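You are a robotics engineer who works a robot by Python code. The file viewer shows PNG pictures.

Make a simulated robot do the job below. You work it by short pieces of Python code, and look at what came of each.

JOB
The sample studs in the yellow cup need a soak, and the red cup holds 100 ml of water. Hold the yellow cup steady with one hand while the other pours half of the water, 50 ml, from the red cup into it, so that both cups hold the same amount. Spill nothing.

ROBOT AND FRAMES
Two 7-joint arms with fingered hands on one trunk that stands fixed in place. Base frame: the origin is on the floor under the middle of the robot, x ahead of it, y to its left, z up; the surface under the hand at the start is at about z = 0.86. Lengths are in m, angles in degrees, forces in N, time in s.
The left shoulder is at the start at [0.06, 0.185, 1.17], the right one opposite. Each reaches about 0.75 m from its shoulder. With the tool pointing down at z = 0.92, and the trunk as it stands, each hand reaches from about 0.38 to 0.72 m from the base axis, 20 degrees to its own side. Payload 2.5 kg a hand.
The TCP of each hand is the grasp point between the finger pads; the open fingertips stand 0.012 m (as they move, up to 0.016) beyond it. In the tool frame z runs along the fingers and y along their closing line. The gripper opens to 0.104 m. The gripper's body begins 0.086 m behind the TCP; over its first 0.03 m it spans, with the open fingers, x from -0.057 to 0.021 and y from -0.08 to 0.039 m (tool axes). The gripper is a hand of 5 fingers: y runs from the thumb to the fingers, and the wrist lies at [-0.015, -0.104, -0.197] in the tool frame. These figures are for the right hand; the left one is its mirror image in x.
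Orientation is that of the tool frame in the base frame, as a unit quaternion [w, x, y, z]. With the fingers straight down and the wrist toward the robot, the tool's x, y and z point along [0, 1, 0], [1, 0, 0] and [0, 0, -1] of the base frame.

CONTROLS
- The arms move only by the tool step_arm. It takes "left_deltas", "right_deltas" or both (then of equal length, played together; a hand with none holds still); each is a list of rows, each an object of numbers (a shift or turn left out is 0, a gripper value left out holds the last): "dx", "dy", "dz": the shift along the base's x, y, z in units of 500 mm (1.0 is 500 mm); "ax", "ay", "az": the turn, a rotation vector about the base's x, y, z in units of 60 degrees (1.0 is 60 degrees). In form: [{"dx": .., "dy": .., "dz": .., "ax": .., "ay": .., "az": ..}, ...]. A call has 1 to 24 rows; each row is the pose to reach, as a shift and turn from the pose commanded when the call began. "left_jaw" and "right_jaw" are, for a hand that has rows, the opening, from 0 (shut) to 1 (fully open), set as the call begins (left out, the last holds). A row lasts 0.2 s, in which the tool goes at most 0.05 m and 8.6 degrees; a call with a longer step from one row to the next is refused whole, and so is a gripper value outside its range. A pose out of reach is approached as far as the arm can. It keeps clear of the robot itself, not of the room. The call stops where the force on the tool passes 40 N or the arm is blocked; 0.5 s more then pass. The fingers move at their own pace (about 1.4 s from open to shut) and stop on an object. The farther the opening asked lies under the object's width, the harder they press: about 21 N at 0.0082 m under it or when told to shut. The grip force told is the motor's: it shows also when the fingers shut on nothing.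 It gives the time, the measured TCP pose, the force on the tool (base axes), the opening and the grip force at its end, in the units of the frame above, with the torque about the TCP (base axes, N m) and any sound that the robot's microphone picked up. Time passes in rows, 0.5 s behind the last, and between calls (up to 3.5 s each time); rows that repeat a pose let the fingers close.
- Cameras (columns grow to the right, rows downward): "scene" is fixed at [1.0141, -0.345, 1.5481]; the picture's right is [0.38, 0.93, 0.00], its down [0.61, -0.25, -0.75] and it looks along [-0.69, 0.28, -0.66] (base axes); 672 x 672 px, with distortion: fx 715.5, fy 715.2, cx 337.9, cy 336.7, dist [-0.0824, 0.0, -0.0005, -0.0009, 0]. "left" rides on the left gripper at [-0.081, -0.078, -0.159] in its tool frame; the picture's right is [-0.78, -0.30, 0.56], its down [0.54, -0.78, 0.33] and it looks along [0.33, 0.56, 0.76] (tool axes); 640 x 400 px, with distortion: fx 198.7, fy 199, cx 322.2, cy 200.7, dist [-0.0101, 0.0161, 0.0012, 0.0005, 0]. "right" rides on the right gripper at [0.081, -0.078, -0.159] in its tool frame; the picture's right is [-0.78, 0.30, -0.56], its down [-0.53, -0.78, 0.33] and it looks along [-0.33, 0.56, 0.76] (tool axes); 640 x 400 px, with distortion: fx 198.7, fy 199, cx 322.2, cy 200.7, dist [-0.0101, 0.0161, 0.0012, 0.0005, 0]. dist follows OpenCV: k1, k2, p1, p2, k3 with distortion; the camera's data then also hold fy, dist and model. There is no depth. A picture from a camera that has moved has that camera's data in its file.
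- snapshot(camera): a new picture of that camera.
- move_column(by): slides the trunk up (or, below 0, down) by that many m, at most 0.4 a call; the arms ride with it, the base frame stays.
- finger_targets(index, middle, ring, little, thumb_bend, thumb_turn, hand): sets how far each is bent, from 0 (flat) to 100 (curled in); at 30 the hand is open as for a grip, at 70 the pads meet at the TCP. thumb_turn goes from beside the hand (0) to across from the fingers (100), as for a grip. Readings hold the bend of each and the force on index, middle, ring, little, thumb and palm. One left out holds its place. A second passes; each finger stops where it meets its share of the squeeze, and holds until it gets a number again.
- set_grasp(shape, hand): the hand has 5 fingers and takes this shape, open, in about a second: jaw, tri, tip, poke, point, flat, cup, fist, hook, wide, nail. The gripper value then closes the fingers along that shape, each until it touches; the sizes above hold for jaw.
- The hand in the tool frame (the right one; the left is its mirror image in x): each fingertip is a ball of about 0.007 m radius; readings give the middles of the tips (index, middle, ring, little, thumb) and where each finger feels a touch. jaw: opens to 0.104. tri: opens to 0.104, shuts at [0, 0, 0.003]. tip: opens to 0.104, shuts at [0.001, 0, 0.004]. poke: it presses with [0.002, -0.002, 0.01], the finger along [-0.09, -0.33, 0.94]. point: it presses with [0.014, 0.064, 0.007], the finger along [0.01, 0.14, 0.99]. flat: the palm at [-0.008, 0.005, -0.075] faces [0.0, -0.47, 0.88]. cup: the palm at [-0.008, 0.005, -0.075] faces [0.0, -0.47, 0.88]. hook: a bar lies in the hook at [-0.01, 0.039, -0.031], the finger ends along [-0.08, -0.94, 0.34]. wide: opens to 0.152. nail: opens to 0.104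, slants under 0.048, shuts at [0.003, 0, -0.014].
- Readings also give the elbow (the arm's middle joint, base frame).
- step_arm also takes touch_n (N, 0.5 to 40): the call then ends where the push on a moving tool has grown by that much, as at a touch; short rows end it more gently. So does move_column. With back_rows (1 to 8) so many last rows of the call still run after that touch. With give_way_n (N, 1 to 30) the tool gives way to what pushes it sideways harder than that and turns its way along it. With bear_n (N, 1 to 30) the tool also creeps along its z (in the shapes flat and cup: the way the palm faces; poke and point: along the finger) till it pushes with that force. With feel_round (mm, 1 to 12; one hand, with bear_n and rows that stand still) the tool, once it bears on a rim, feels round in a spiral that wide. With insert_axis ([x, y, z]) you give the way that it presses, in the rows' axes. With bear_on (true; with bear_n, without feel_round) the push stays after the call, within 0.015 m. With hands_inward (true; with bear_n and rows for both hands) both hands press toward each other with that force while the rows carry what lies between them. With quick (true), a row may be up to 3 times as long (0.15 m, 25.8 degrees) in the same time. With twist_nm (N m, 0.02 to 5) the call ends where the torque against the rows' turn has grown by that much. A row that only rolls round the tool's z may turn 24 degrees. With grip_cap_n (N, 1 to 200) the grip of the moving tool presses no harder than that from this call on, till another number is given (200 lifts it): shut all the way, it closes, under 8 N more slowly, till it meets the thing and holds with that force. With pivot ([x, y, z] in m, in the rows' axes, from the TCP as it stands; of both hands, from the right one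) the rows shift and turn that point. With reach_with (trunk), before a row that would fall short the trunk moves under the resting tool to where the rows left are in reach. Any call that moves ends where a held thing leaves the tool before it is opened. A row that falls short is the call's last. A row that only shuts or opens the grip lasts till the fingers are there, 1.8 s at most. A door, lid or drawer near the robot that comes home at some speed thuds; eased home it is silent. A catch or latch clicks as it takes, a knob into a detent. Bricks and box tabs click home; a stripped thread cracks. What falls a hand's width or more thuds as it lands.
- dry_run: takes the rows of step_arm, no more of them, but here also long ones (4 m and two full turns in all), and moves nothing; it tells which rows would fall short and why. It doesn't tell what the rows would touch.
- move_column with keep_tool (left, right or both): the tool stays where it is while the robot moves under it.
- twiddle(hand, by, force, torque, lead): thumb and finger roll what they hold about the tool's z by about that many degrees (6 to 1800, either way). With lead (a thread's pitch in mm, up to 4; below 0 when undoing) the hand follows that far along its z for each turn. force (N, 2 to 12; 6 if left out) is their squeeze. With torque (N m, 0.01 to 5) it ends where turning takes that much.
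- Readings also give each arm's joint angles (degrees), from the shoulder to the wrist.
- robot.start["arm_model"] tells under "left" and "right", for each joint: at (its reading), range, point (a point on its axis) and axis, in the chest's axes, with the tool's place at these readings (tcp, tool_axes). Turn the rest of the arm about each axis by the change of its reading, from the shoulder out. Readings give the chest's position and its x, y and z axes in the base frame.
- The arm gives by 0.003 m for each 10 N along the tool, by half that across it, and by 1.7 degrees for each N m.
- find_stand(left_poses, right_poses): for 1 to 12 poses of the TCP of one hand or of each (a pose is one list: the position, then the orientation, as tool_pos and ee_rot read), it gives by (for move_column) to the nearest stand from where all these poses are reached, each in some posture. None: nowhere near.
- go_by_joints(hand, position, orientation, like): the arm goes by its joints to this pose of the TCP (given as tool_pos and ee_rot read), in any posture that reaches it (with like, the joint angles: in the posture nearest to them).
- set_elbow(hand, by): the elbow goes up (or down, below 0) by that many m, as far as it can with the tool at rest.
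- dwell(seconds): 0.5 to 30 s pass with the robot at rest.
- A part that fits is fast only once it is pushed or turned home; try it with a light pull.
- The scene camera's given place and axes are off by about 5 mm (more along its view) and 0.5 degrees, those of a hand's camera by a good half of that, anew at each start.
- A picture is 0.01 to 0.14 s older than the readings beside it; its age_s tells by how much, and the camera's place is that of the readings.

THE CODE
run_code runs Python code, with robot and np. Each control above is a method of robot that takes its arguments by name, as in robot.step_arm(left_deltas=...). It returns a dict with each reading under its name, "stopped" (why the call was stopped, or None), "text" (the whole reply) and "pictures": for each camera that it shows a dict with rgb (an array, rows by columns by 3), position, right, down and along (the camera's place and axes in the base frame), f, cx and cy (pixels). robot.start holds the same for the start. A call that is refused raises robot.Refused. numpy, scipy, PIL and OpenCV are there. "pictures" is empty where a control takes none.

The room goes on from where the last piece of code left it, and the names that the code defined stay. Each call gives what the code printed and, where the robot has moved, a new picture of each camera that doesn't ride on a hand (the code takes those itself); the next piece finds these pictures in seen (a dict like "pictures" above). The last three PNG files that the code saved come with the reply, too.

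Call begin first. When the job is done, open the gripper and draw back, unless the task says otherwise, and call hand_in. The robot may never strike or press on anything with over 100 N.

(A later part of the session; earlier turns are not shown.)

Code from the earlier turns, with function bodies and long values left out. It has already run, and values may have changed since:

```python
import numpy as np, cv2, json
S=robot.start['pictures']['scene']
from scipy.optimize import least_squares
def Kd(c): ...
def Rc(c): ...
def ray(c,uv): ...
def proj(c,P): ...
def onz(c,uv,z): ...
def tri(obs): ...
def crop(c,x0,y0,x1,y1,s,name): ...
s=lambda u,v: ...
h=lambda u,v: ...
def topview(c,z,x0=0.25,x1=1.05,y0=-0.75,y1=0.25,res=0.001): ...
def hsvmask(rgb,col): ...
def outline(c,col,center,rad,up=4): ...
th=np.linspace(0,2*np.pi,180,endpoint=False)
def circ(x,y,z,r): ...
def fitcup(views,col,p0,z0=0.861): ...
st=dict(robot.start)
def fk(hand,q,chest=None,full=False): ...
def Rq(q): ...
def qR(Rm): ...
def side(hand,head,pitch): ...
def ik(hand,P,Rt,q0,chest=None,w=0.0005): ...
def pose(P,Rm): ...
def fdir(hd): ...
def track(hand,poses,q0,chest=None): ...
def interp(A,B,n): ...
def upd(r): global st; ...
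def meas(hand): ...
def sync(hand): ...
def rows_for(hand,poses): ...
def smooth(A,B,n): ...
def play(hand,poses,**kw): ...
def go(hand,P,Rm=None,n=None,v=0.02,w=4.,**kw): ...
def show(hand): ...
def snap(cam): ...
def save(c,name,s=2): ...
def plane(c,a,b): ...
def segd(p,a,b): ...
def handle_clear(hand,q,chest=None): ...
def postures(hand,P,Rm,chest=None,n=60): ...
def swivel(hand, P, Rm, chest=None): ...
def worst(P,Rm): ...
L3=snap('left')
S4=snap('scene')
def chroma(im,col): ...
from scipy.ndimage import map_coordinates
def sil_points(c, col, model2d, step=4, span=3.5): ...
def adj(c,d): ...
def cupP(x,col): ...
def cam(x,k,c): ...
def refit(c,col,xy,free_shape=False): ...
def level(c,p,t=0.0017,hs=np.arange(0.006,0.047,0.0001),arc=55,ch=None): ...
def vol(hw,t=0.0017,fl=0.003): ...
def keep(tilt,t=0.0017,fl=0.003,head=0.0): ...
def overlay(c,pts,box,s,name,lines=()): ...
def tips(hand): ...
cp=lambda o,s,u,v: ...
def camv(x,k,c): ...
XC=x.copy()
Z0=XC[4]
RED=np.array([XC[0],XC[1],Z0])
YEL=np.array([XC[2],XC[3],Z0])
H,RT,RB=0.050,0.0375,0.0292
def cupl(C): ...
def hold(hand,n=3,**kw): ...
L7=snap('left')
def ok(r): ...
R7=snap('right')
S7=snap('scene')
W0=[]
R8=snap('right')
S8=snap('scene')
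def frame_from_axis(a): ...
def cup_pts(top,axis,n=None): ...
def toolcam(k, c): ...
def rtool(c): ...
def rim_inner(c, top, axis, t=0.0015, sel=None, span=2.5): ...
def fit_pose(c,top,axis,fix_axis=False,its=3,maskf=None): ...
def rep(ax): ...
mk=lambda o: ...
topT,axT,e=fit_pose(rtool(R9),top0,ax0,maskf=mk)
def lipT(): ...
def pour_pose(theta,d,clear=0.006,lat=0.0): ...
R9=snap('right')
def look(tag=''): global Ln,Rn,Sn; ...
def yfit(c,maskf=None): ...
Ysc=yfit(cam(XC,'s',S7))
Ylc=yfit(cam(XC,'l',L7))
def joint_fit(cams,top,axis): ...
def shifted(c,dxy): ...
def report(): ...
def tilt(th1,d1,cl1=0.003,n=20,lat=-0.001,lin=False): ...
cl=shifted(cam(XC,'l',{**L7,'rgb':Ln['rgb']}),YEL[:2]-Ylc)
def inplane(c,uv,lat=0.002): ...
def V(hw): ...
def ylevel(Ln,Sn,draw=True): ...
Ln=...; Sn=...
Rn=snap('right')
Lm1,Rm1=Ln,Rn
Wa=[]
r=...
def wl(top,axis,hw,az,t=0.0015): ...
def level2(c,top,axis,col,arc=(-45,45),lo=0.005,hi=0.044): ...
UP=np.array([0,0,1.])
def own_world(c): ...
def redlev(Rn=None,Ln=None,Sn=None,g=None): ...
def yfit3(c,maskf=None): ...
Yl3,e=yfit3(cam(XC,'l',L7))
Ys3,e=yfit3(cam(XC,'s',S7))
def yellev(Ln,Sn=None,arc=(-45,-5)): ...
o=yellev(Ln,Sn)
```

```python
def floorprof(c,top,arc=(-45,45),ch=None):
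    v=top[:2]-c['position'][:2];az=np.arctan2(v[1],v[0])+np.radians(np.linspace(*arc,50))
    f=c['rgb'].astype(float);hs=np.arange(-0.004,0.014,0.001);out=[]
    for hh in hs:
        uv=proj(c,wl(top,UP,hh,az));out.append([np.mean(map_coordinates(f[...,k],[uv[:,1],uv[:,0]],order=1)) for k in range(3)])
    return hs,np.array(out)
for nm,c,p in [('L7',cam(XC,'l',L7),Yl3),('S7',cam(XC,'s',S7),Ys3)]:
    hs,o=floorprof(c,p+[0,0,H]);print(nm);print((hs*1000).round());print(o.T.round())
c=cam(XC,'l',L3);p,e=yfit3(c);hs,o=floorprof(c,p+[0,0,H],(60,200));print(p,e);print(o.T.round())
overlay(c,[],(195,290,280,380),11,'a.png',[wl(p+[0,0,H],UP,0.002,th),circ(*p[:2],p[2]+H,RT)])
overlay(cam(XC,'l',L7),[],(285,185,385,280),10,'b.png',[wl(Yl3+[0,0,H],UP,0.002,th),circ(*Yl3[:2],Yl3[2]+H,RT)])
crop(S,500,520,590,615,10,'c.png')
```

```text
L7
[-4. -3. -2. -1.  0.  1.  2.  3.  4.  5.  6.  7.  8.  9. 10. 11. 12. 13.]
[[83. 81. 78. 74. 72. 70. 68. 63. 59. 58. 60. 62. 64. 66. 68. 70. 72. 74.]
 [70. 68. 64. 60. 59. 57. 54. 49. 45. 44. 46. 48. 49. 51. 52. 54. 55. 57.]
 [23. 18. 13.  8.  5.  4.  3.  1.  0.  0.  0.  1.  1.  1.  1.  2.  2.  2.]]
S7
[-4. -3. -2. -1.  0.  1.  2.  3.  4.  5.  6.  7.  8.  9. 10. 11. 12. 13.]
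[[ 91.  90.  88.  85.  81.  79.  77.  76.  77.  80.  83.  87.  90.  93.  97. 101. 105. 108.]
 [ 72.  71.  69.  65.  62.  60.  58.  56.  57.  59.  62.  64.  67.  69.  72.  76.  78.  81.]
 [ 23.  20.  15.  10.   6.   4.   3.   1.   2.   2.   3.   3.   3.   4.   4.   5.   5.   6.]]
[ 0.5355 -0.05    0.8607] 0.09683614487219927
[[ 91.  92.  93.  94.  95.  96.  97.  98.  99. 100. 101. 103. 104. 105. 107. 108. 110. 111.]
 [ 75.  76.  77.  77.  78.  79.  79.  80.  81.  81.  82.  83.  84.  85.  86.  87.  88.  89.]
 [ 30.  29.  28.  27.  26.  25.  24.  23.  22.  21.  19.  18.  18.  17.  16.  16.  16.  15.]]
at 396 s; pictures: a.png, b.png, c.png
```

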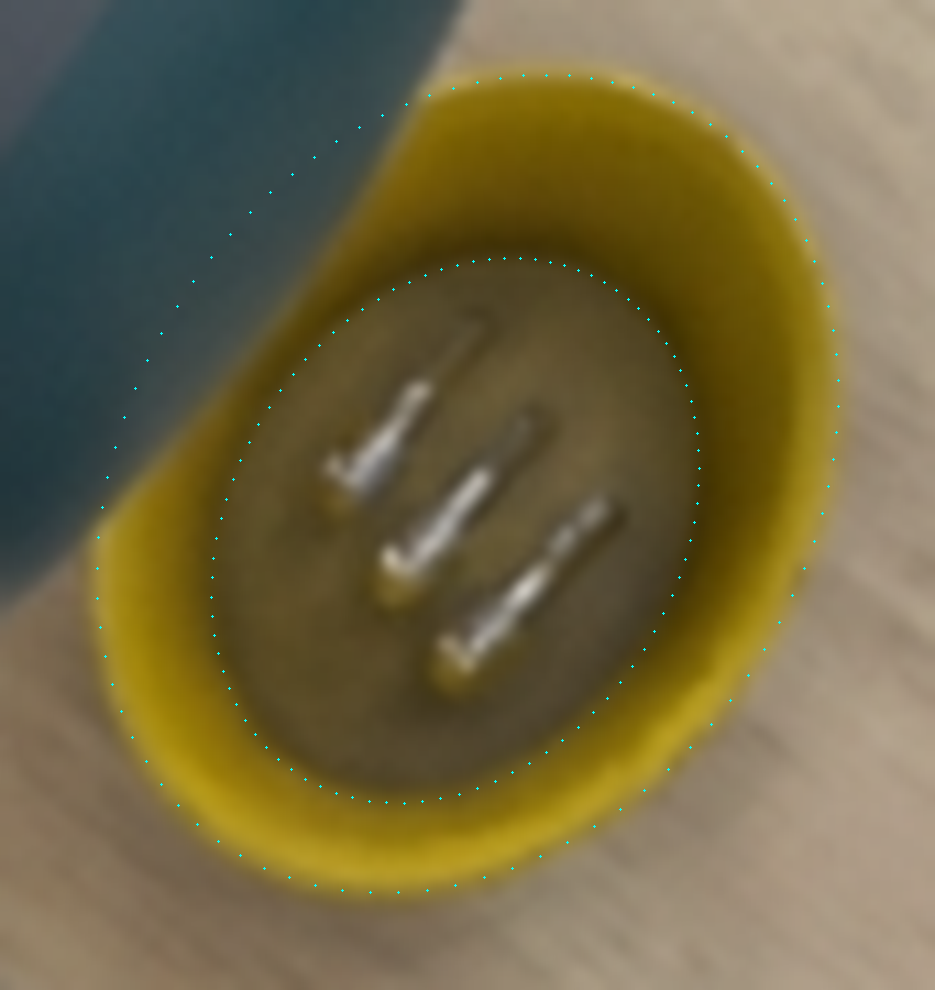

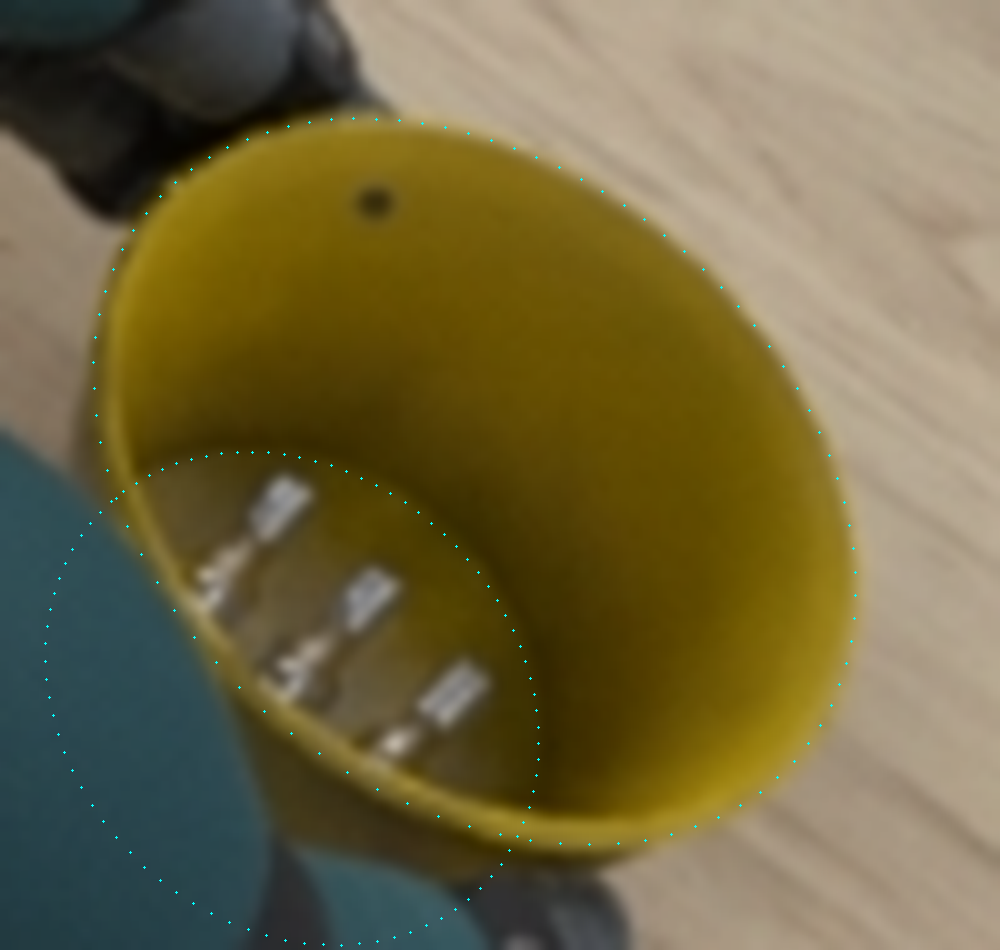

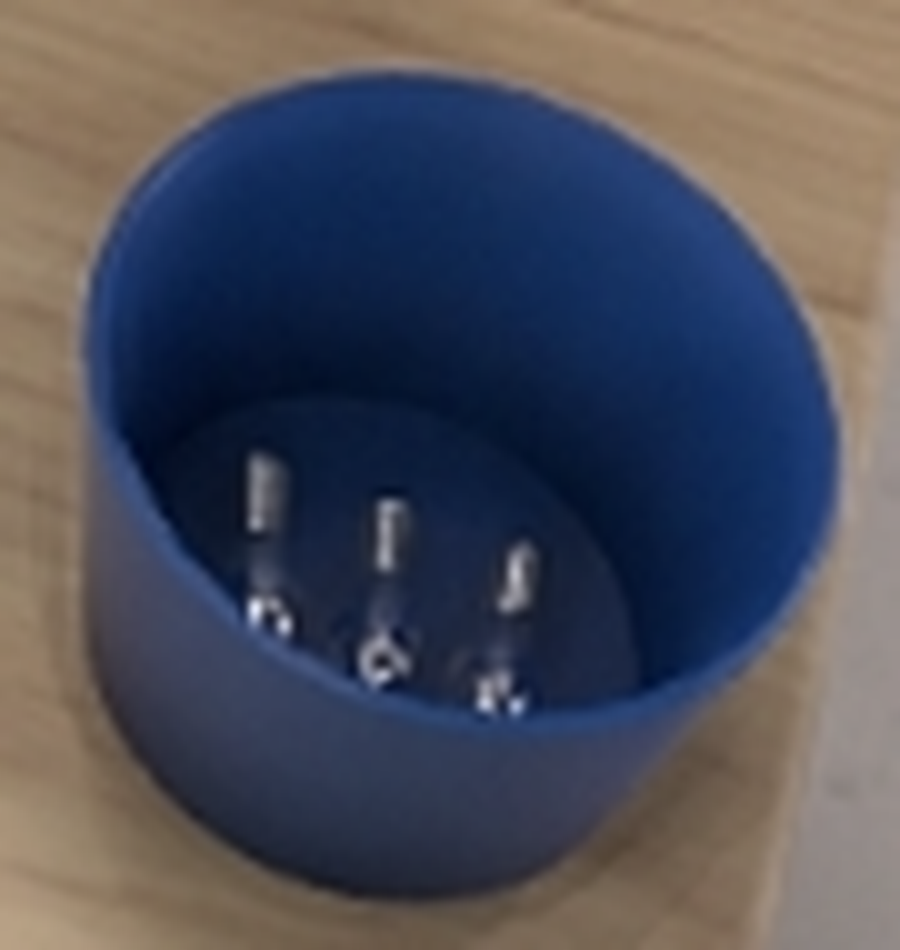

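```python
def ylev(Ln): return level2(cam(XC,'l',{**L7,'rgb':Ln['rgb']}),Yl3+[0,0,H],UP,'yel',lo=0.010,hi=0.030)*1000
r=tilt(34,0.010,0.005,n=22);ok(r);show('right')
look();report();print('level',ylev(Ln))
if ok(r):
    r=tilt(42.5,0.014,0.005,n=18,lin=True);Lflow=snap('left');crop(Lflow,260,130,460,320,6,'a.png');print(st['time'],ylev(Lflow))
    for i in range(8):
        r=upd(robot.dwell(seconds=1.5));Ln=snap('left');lv=ylev(Ln);print(st['time'],round(lv,2))
        if lv>21.8: break
    if lv>21.8: r=tilt(33,0.011,0.005,n=7);print('tilted back')
    Ln=snap('left');Sn=snap('scene');Rn=snap('right');report();show('left')
    crop(Ln,260,130,460,320,6,'b.png');crop(Sn,290,330,490,500,6,'c.png')
```

```text
right t 400.8 pos [ 0.5321 -0.0874  0.9608] err [-0.0026  0.0012  0.0004] [ 0.16 -0.03  0.04] F [0.5, 0.0, -1.1] T [0.02, -0.02, 0.03] w 0.0619 gf 7.6 ff [4.3, 2.5, 0.0, 0.2, 6.8, 0.1] q [57.8, 40.3, -53.3, 103.4, -132.2, 71.3, -115.5] elb [0.2496, -0.3457, 1.0658] chest 1.1698
in hand [ 0.0165  0.0007 -0.0069] [-37.    0.2]
own tilt 30.6 dir 85 lip [10.3 -0.8 45. ] foot [-22.2  -0.7   6.2] 0.18
scene tilt 28.9 dir 83 lip [ 9.6 -2.7 47. ] foot [-21.8  -1.7   7.2] 0.08
left tilt 29.0 dir 84 lip [12.7  1.7 45.8] foot [-18.8   2.1   6.1] 0.08
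both tilt 27.8 dir 85 lip [10.3 -0.  45.9] foot [-20.4   0.2   5.6] 0.25
level 15.71051253462915
405.3 16.1174670528573
407.7 17.13
409.7 17.42
411.8 17.83
413.4 17.89
414.9 17.9
416.4 17.92
417.9 17.9
419.4 17.87
in hand [ 0.0169  0.0009 -0.0067] [-36.7   0.7]
own tilt 39.7 dir 84 lip [15.6 -2.  38.6] foot [-22.7  -1.3   5.5] 0.16
scene tilt 38.4 dir 83 lip [14.7 -4.2 42.5] foot [-22.9  -3.3   8.5] 0.08
left tilt 38.6 dir 84 lip [18.2  0.4 39.4] foot [-19.4   1.    5.5] 0.1
both tilt 37.1 dir 85 lip [16.3 -0.5 39.7] foot [-20.5  -0.6   4.8] 0.25
left t 419.4 pos [ 0.5339 -0.0482  0.8952] err [-0.0021  0.0017  0.0019] [0.49 0.1  0.5 ] F [-0.1, -0.1, 0.3] T [0.01, 0.02, -0.01] w 0.0645 gf 6.1 ff [3.6, 2.2, 0.0, 0.0, 5.6, 0.1] q [26.4, 12.0, -27.0, 85.3, -127.4, 43.4, -142.0] elb [0.1938, 0.2331, 0.9382] chest 1.1698
at 419 s; pictures: scene, a.png, b.png, c.png
```

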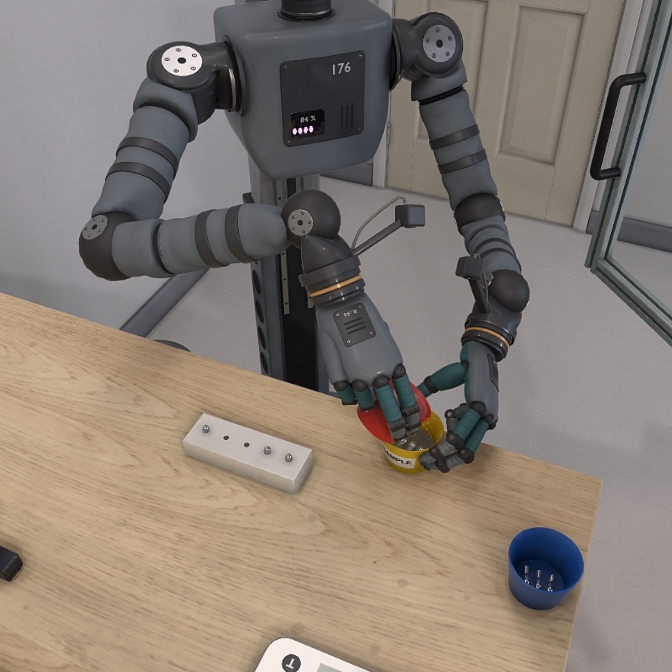

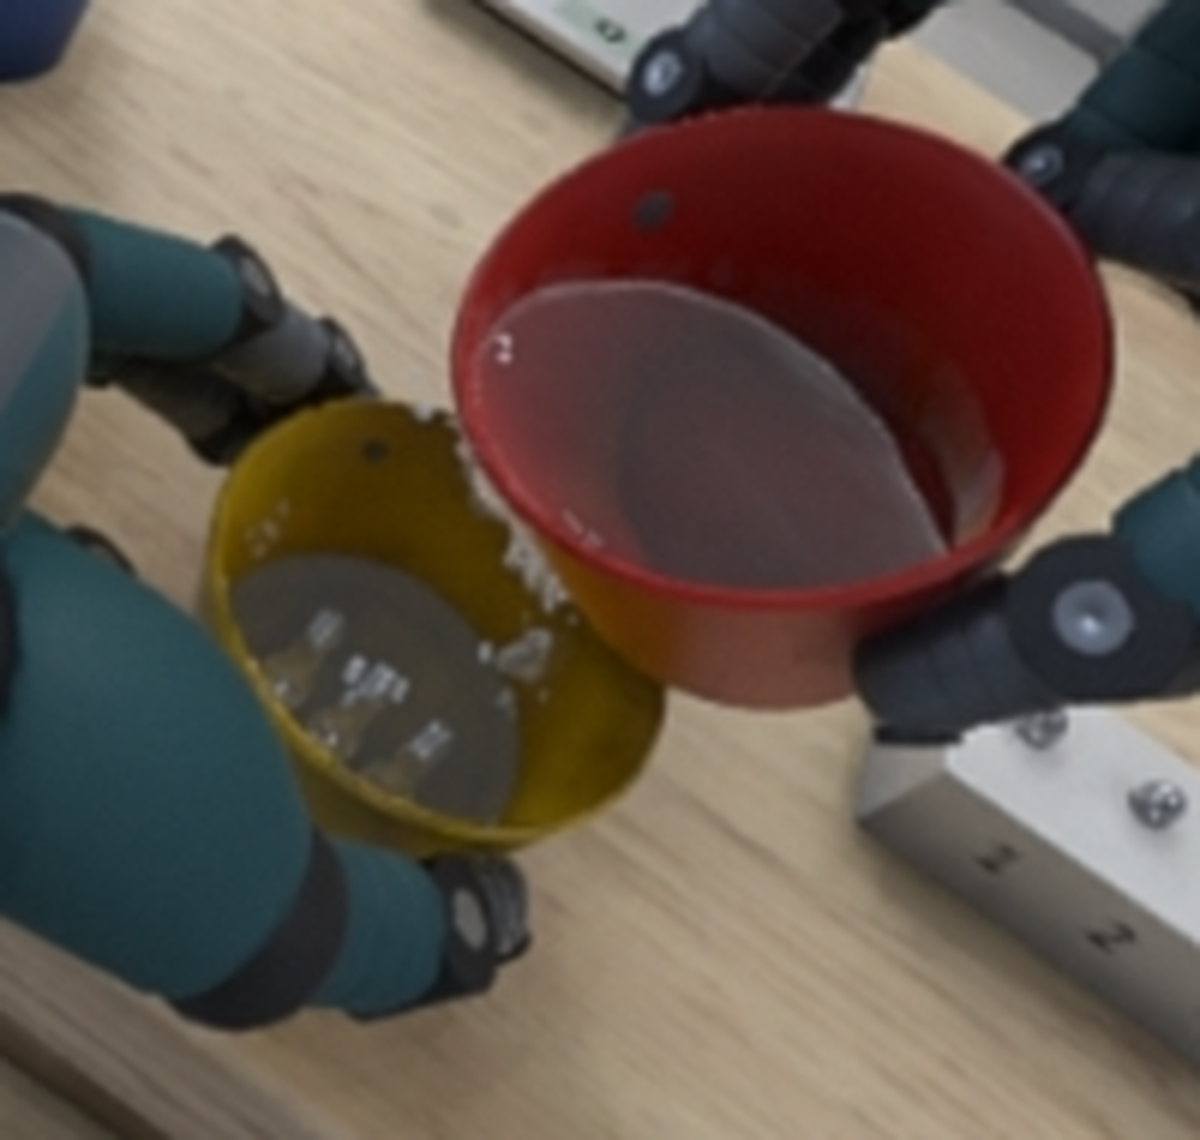

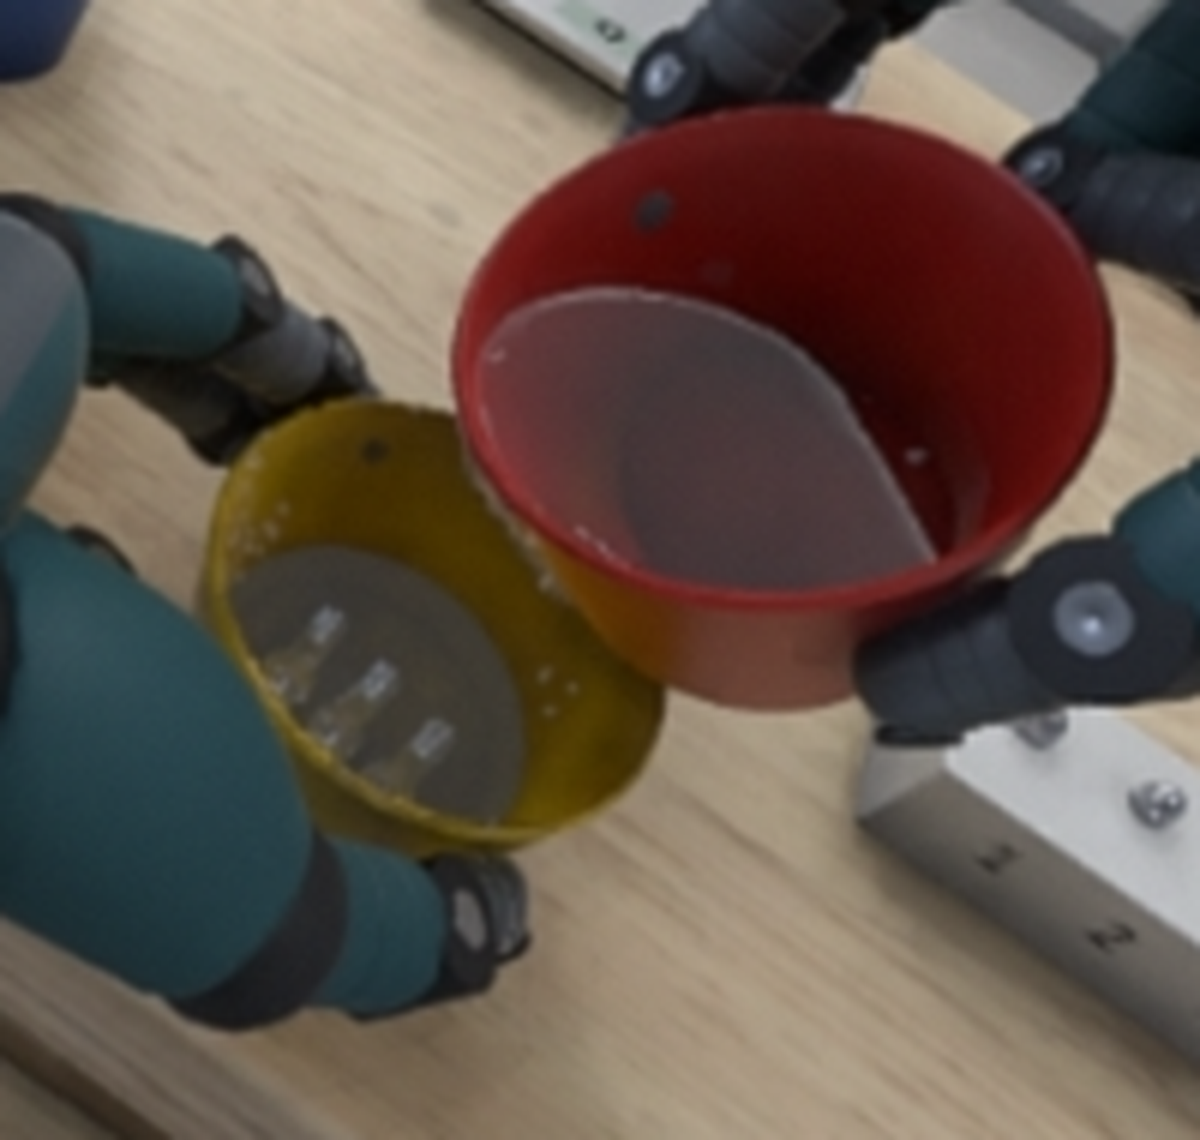

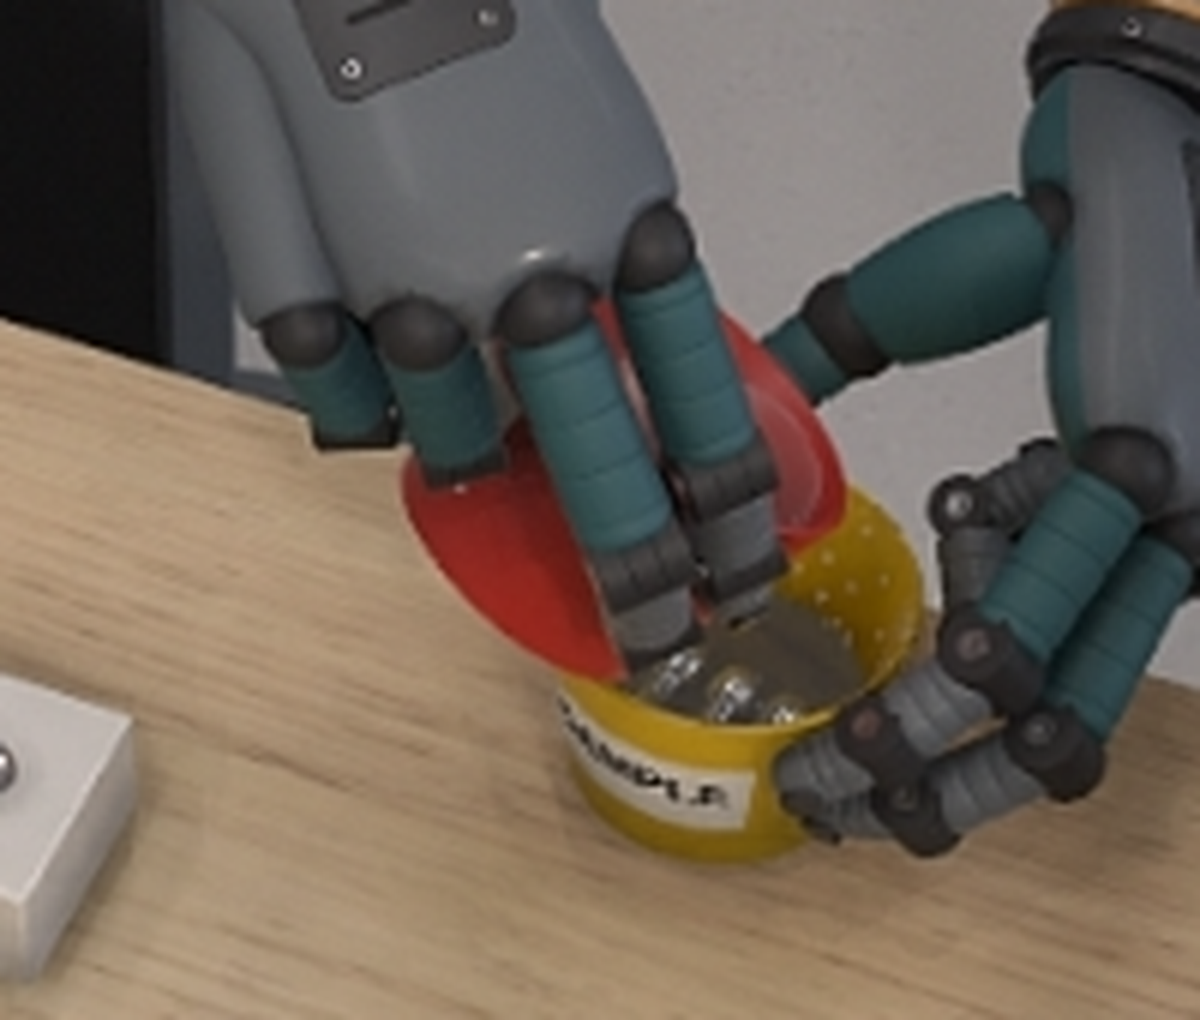

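```python
print([inplane(cl,cp((260,130),6,*u)).tolist() for u in [(425,410),(420,385),(520,555),(550,595),(520,660),(485,655)]])
r=tilt(42.5,0.010,0.0035,n=6);ok(r)
r=tilt(46.0,0.0105,0.0035,n=12,lin=True);Lflow=snap('left');crop(Lflow,260,130,460,320,6,'a.png');print(st['time'],ylev(Lflow))
for i in range(8):
    r=upd(robot.dwell(seconds=1.5));Ln=snap('left');lv=ylev(Ln);print(st['time'],round(lv,2))
    if lv>21.8: break
if lv>21.8: r=tilt(36,0.009,0.005,n=7);print('tilted back')
Ln=snap('left');Sn=snap('scene');Rn=snap('right');report();show('left')
crop(Ln,260,130,460,320,6,'b.png');crop(Rn,200,140,380,330,6,'c.png')
```

```text
[[25.0, 42.0], [28.0, 46.0], [-4.0, 14.0], [-15.0, 4.0], [-21.0, -17.0], [-14.0, -15.0]]
423.7 19.201210241609214
426.2 19.65
427.7 19.73
429.2 19.68
430.7 19.69
432.2 19.74
433.7 19.71
435.2 20.25
436.8 20.25
in hand [ 0.0173  0.0011 -0.0068] [-36.4   1.4]
own tilt 43.6 dir 83 lip [11.7 -2.3 35.1] foot [-28.7  -0.7   4.7] 0.19
scene tilt 41.4 dir 82 lip [12.2 -3.  37.4] foot [-27.   -1.    5.3] 0.11
left tilt 41.9 dir 84 lip [14.9  1.3 36. ] foot [-24.6   2.2   4.3] 0.07
both tilt 40.5 dir 84 lip [13.  -0.7 36.3] foot [-25.8   0.1   3.6] 0.23
left t 436.8 pos [ 0.5339 -0.0483  0.8952] err [-0.0021  0.0016  0.0019] [0.49 0.1  0.5 ] F [0.1, 0.4, -0.6] T [-0.01, -0.02, -0.02] w 0.0655 gf 5.8 ff [3.3, 2.3, 0.0, 0.1, 5.6, 0.0] q [26.4, 11.9, -27.0, 85.3, -127.4, 43.4, -142.0] elb [0.1938, 0.2331, 0.9382] chest 1.1698
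at 437 s; pictures: scene, a.png, b.png, c.png
```

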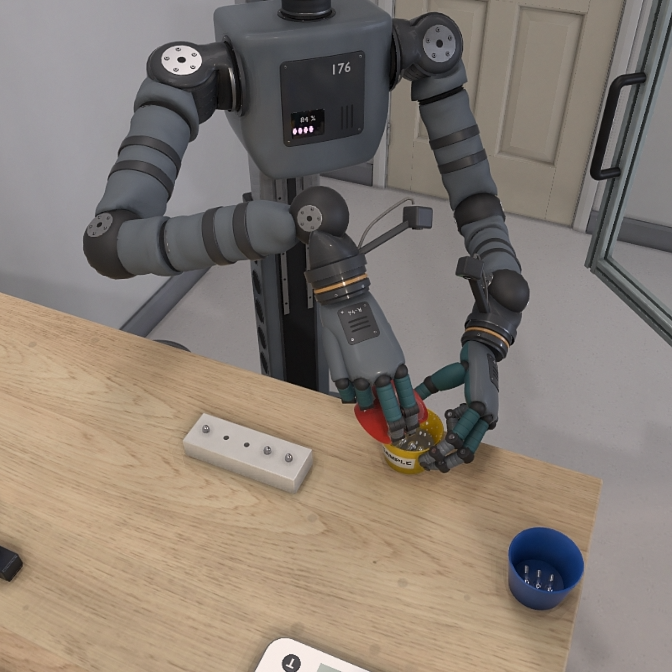

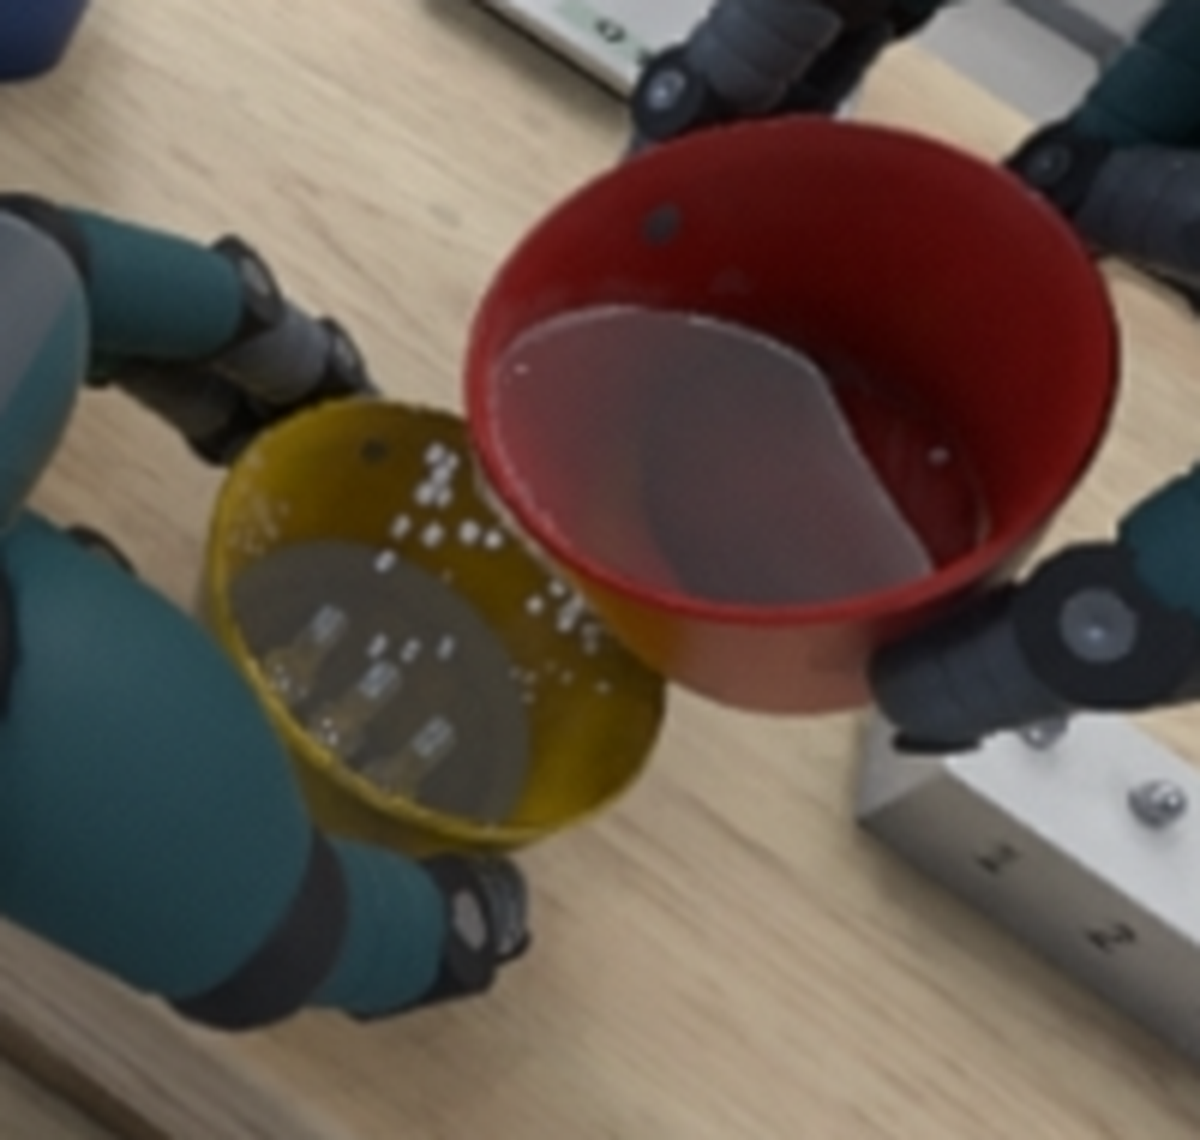

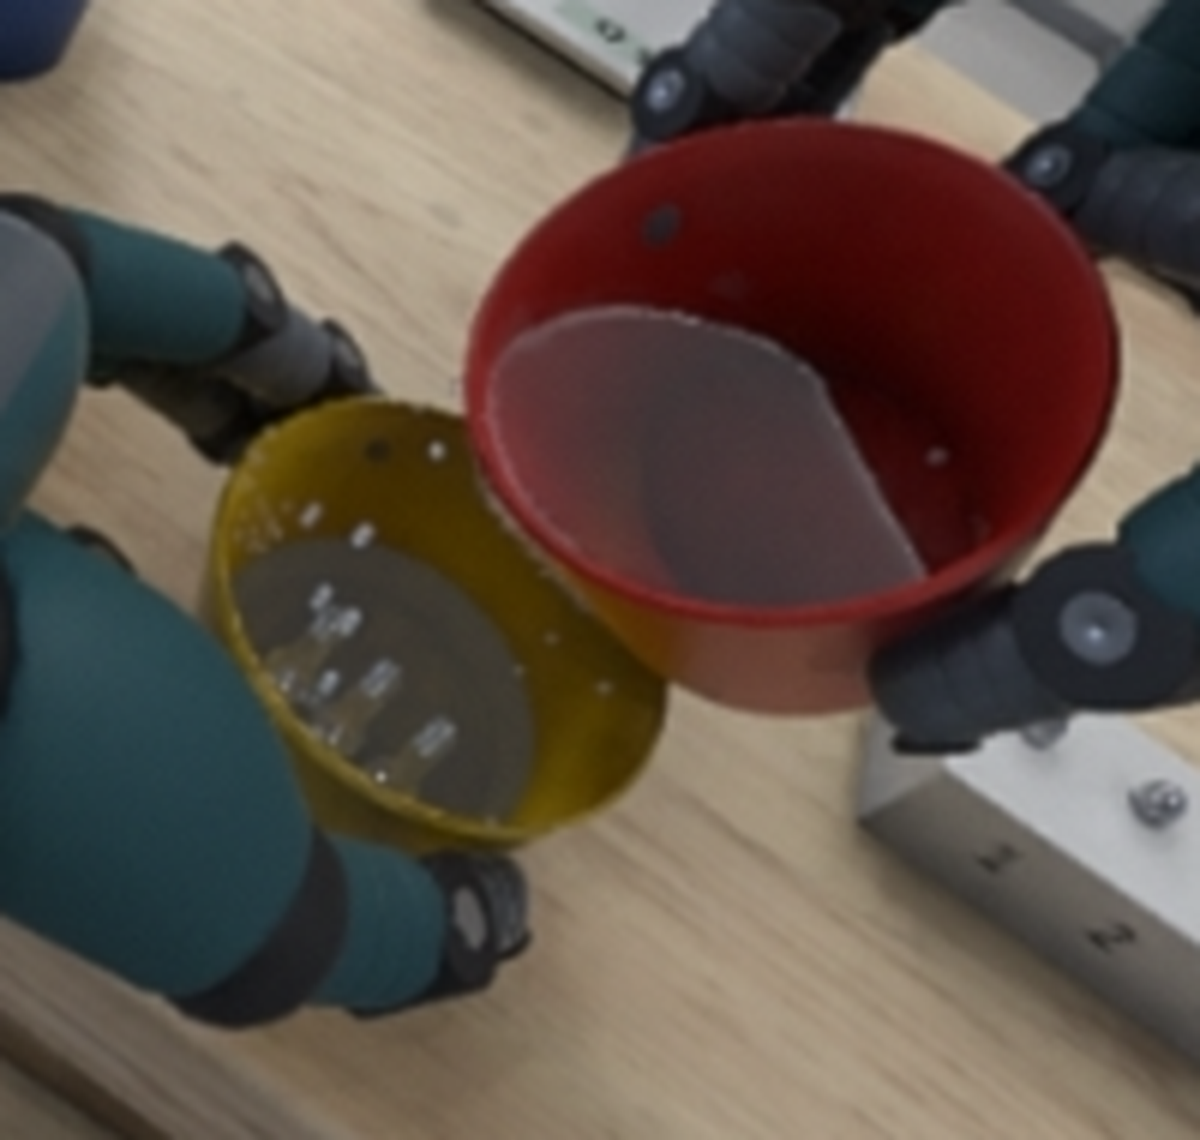

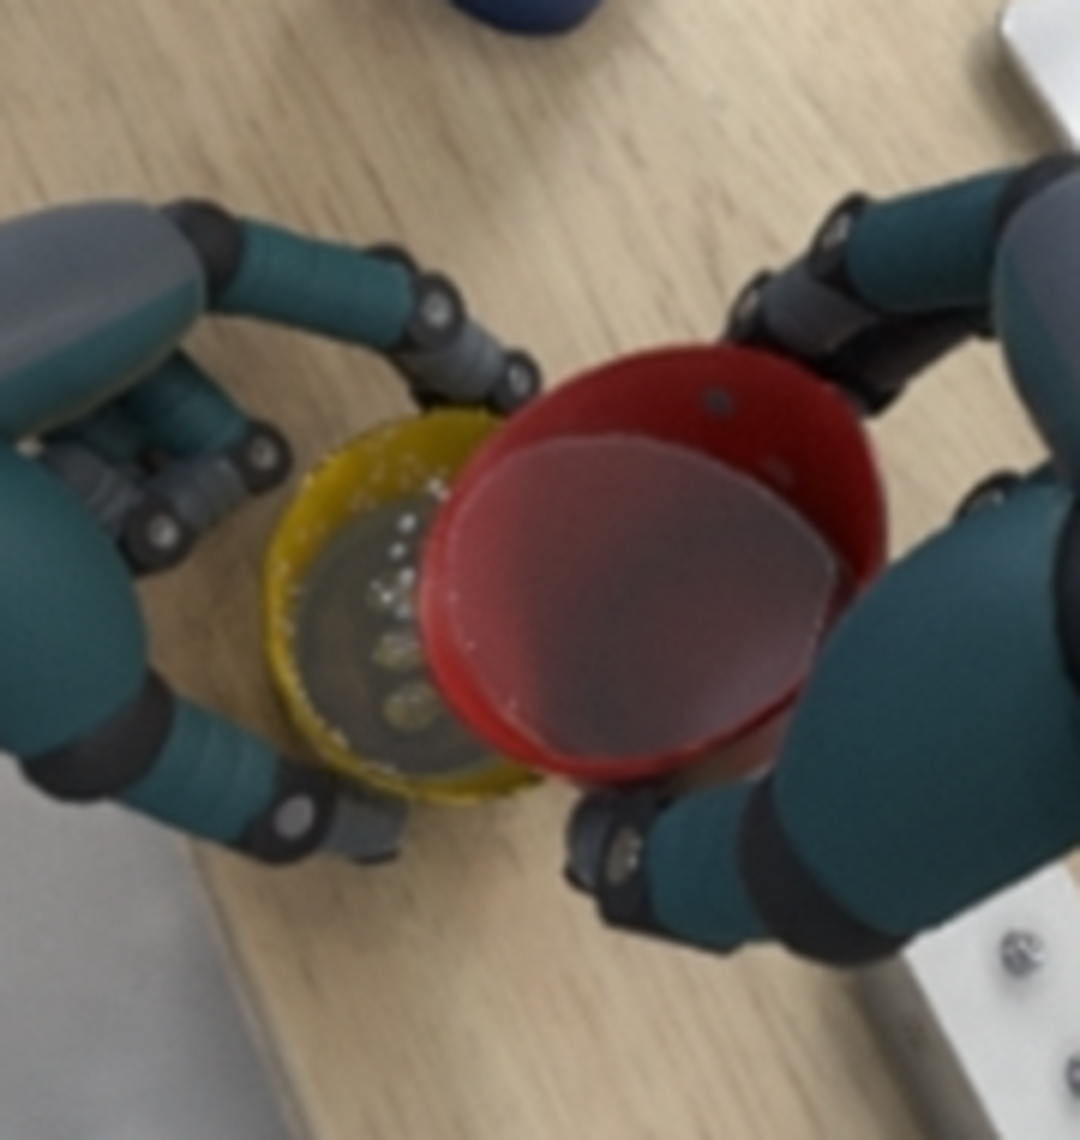

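```python
r=tilt(28,0.008,0.005,n=12);ok(r)
r=tilt(3.0,-0.002,0.009,n=16);show('right');ok(r)
Wb=[]
for i in range(4):
    r=upd(robot.dwell(seconds=30));Wb.append(r['right_mean force'][2])
print(r['time'],Wb,'poured by weight',(np.mean(Wb)-np.mean(W0))/9.81*1000)
look();report();redlev(Rn,Ln,Sn)
def yel_refit(c,p0,maskf):
    p=p0.copy();PP=lambda q:np.r_[circ(q[0],q[1],p0[2]+H,RT),circ(q[0],q[1],p0[2],RB)]
    for it in range(2):
        o=sil_points(c,'yel',proj(c,PP(p)),step=1,span=2.5);o=o[maskf(o)]
        r=least_squares(lambda q:(proj(c,PP(q))@o[:,2:].T).max(0)-(o[:,:2]*o[:,2:]).sum(1),p[:2],loss='cauchy',f_scale=0.3,x_scale=0.001);p[:2]=r.x
    return p
mkl=lambda o:((o[:,0]<337)&(o[:,1]<222))|((o[:,0]>350)&(o[:,1]>252))
def ylev2(Ln):
    c=cam(XC,'l',{**L7,'rgb':Ln['rgb']});p=yel_refit(c,Yl3,mkl);return level2(c,p+[0,0,H],UP,'yel',lo=0.010,hi=0.030)*1000,p
print(ylev2(Lm1),ylev2(Ln));yellev(Ln,Sn)
```

```text
right t 443.4 pos [ 0.5313 -0.0985  0.9537] err [-0.0025  0.0005  0.0007] [-0.21  0.01 -0.44] F [0.4, 0.2, -1.2] T [0.01, 0.0, 0.0] w 0.064 gf 8.0 ff [4.4, 2.7, 0.0, 0.1, 7.1, 0.0] q [38.7, 49.2, -41.7, 99.3, -109.4, 38.2, -126.4] elb [0.1863, -0.3789, 1.0313] chest 1.1689
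563.4 [-0.74, -0.72, -0.71, -0.76] poured by weight 41.369351002378494
in hand [ 0.0167  0.0007 -0.0073] [-37.5   0.2]
own tilt 0.5 dir -75 lip [-76.5 -14.4  61.8] foot [-68.3 -11.3  11.9] 0.15
scene tilt 1.4 dir -129 lip [-74.   15.1  65.1] foot [-66.    9.9  15.4] 0.16
left tilt 1.0 dir -93 lip [-74.8  -1.2  61. ] foot [-65.6  -0.7  11.1] 0.22
both tilt 1.6 dir 164 lip [-31.2  37.3  58.9] foot [-33.   27.9   9.1] 0.38
{'own': (np.float64(22.55), 58.4), 'left': (np.float64(22.29), 57.6), 'scene': (np.float64(22.16), 57.2)}
(np.float64(15.201932186148806), array([ 0.5358, -0.0514,  0.8611])) (np.float64(20.027541705735135), array([ 0.5361, -0.0516,  0.8611]))
yellow [(np.float64(20.55), 52.2), (np.float64(20.24), 51.3), (np.float64(18.79), 46.9)]
at 563 s; pictures: scene, a.png, b.png, c.png
```

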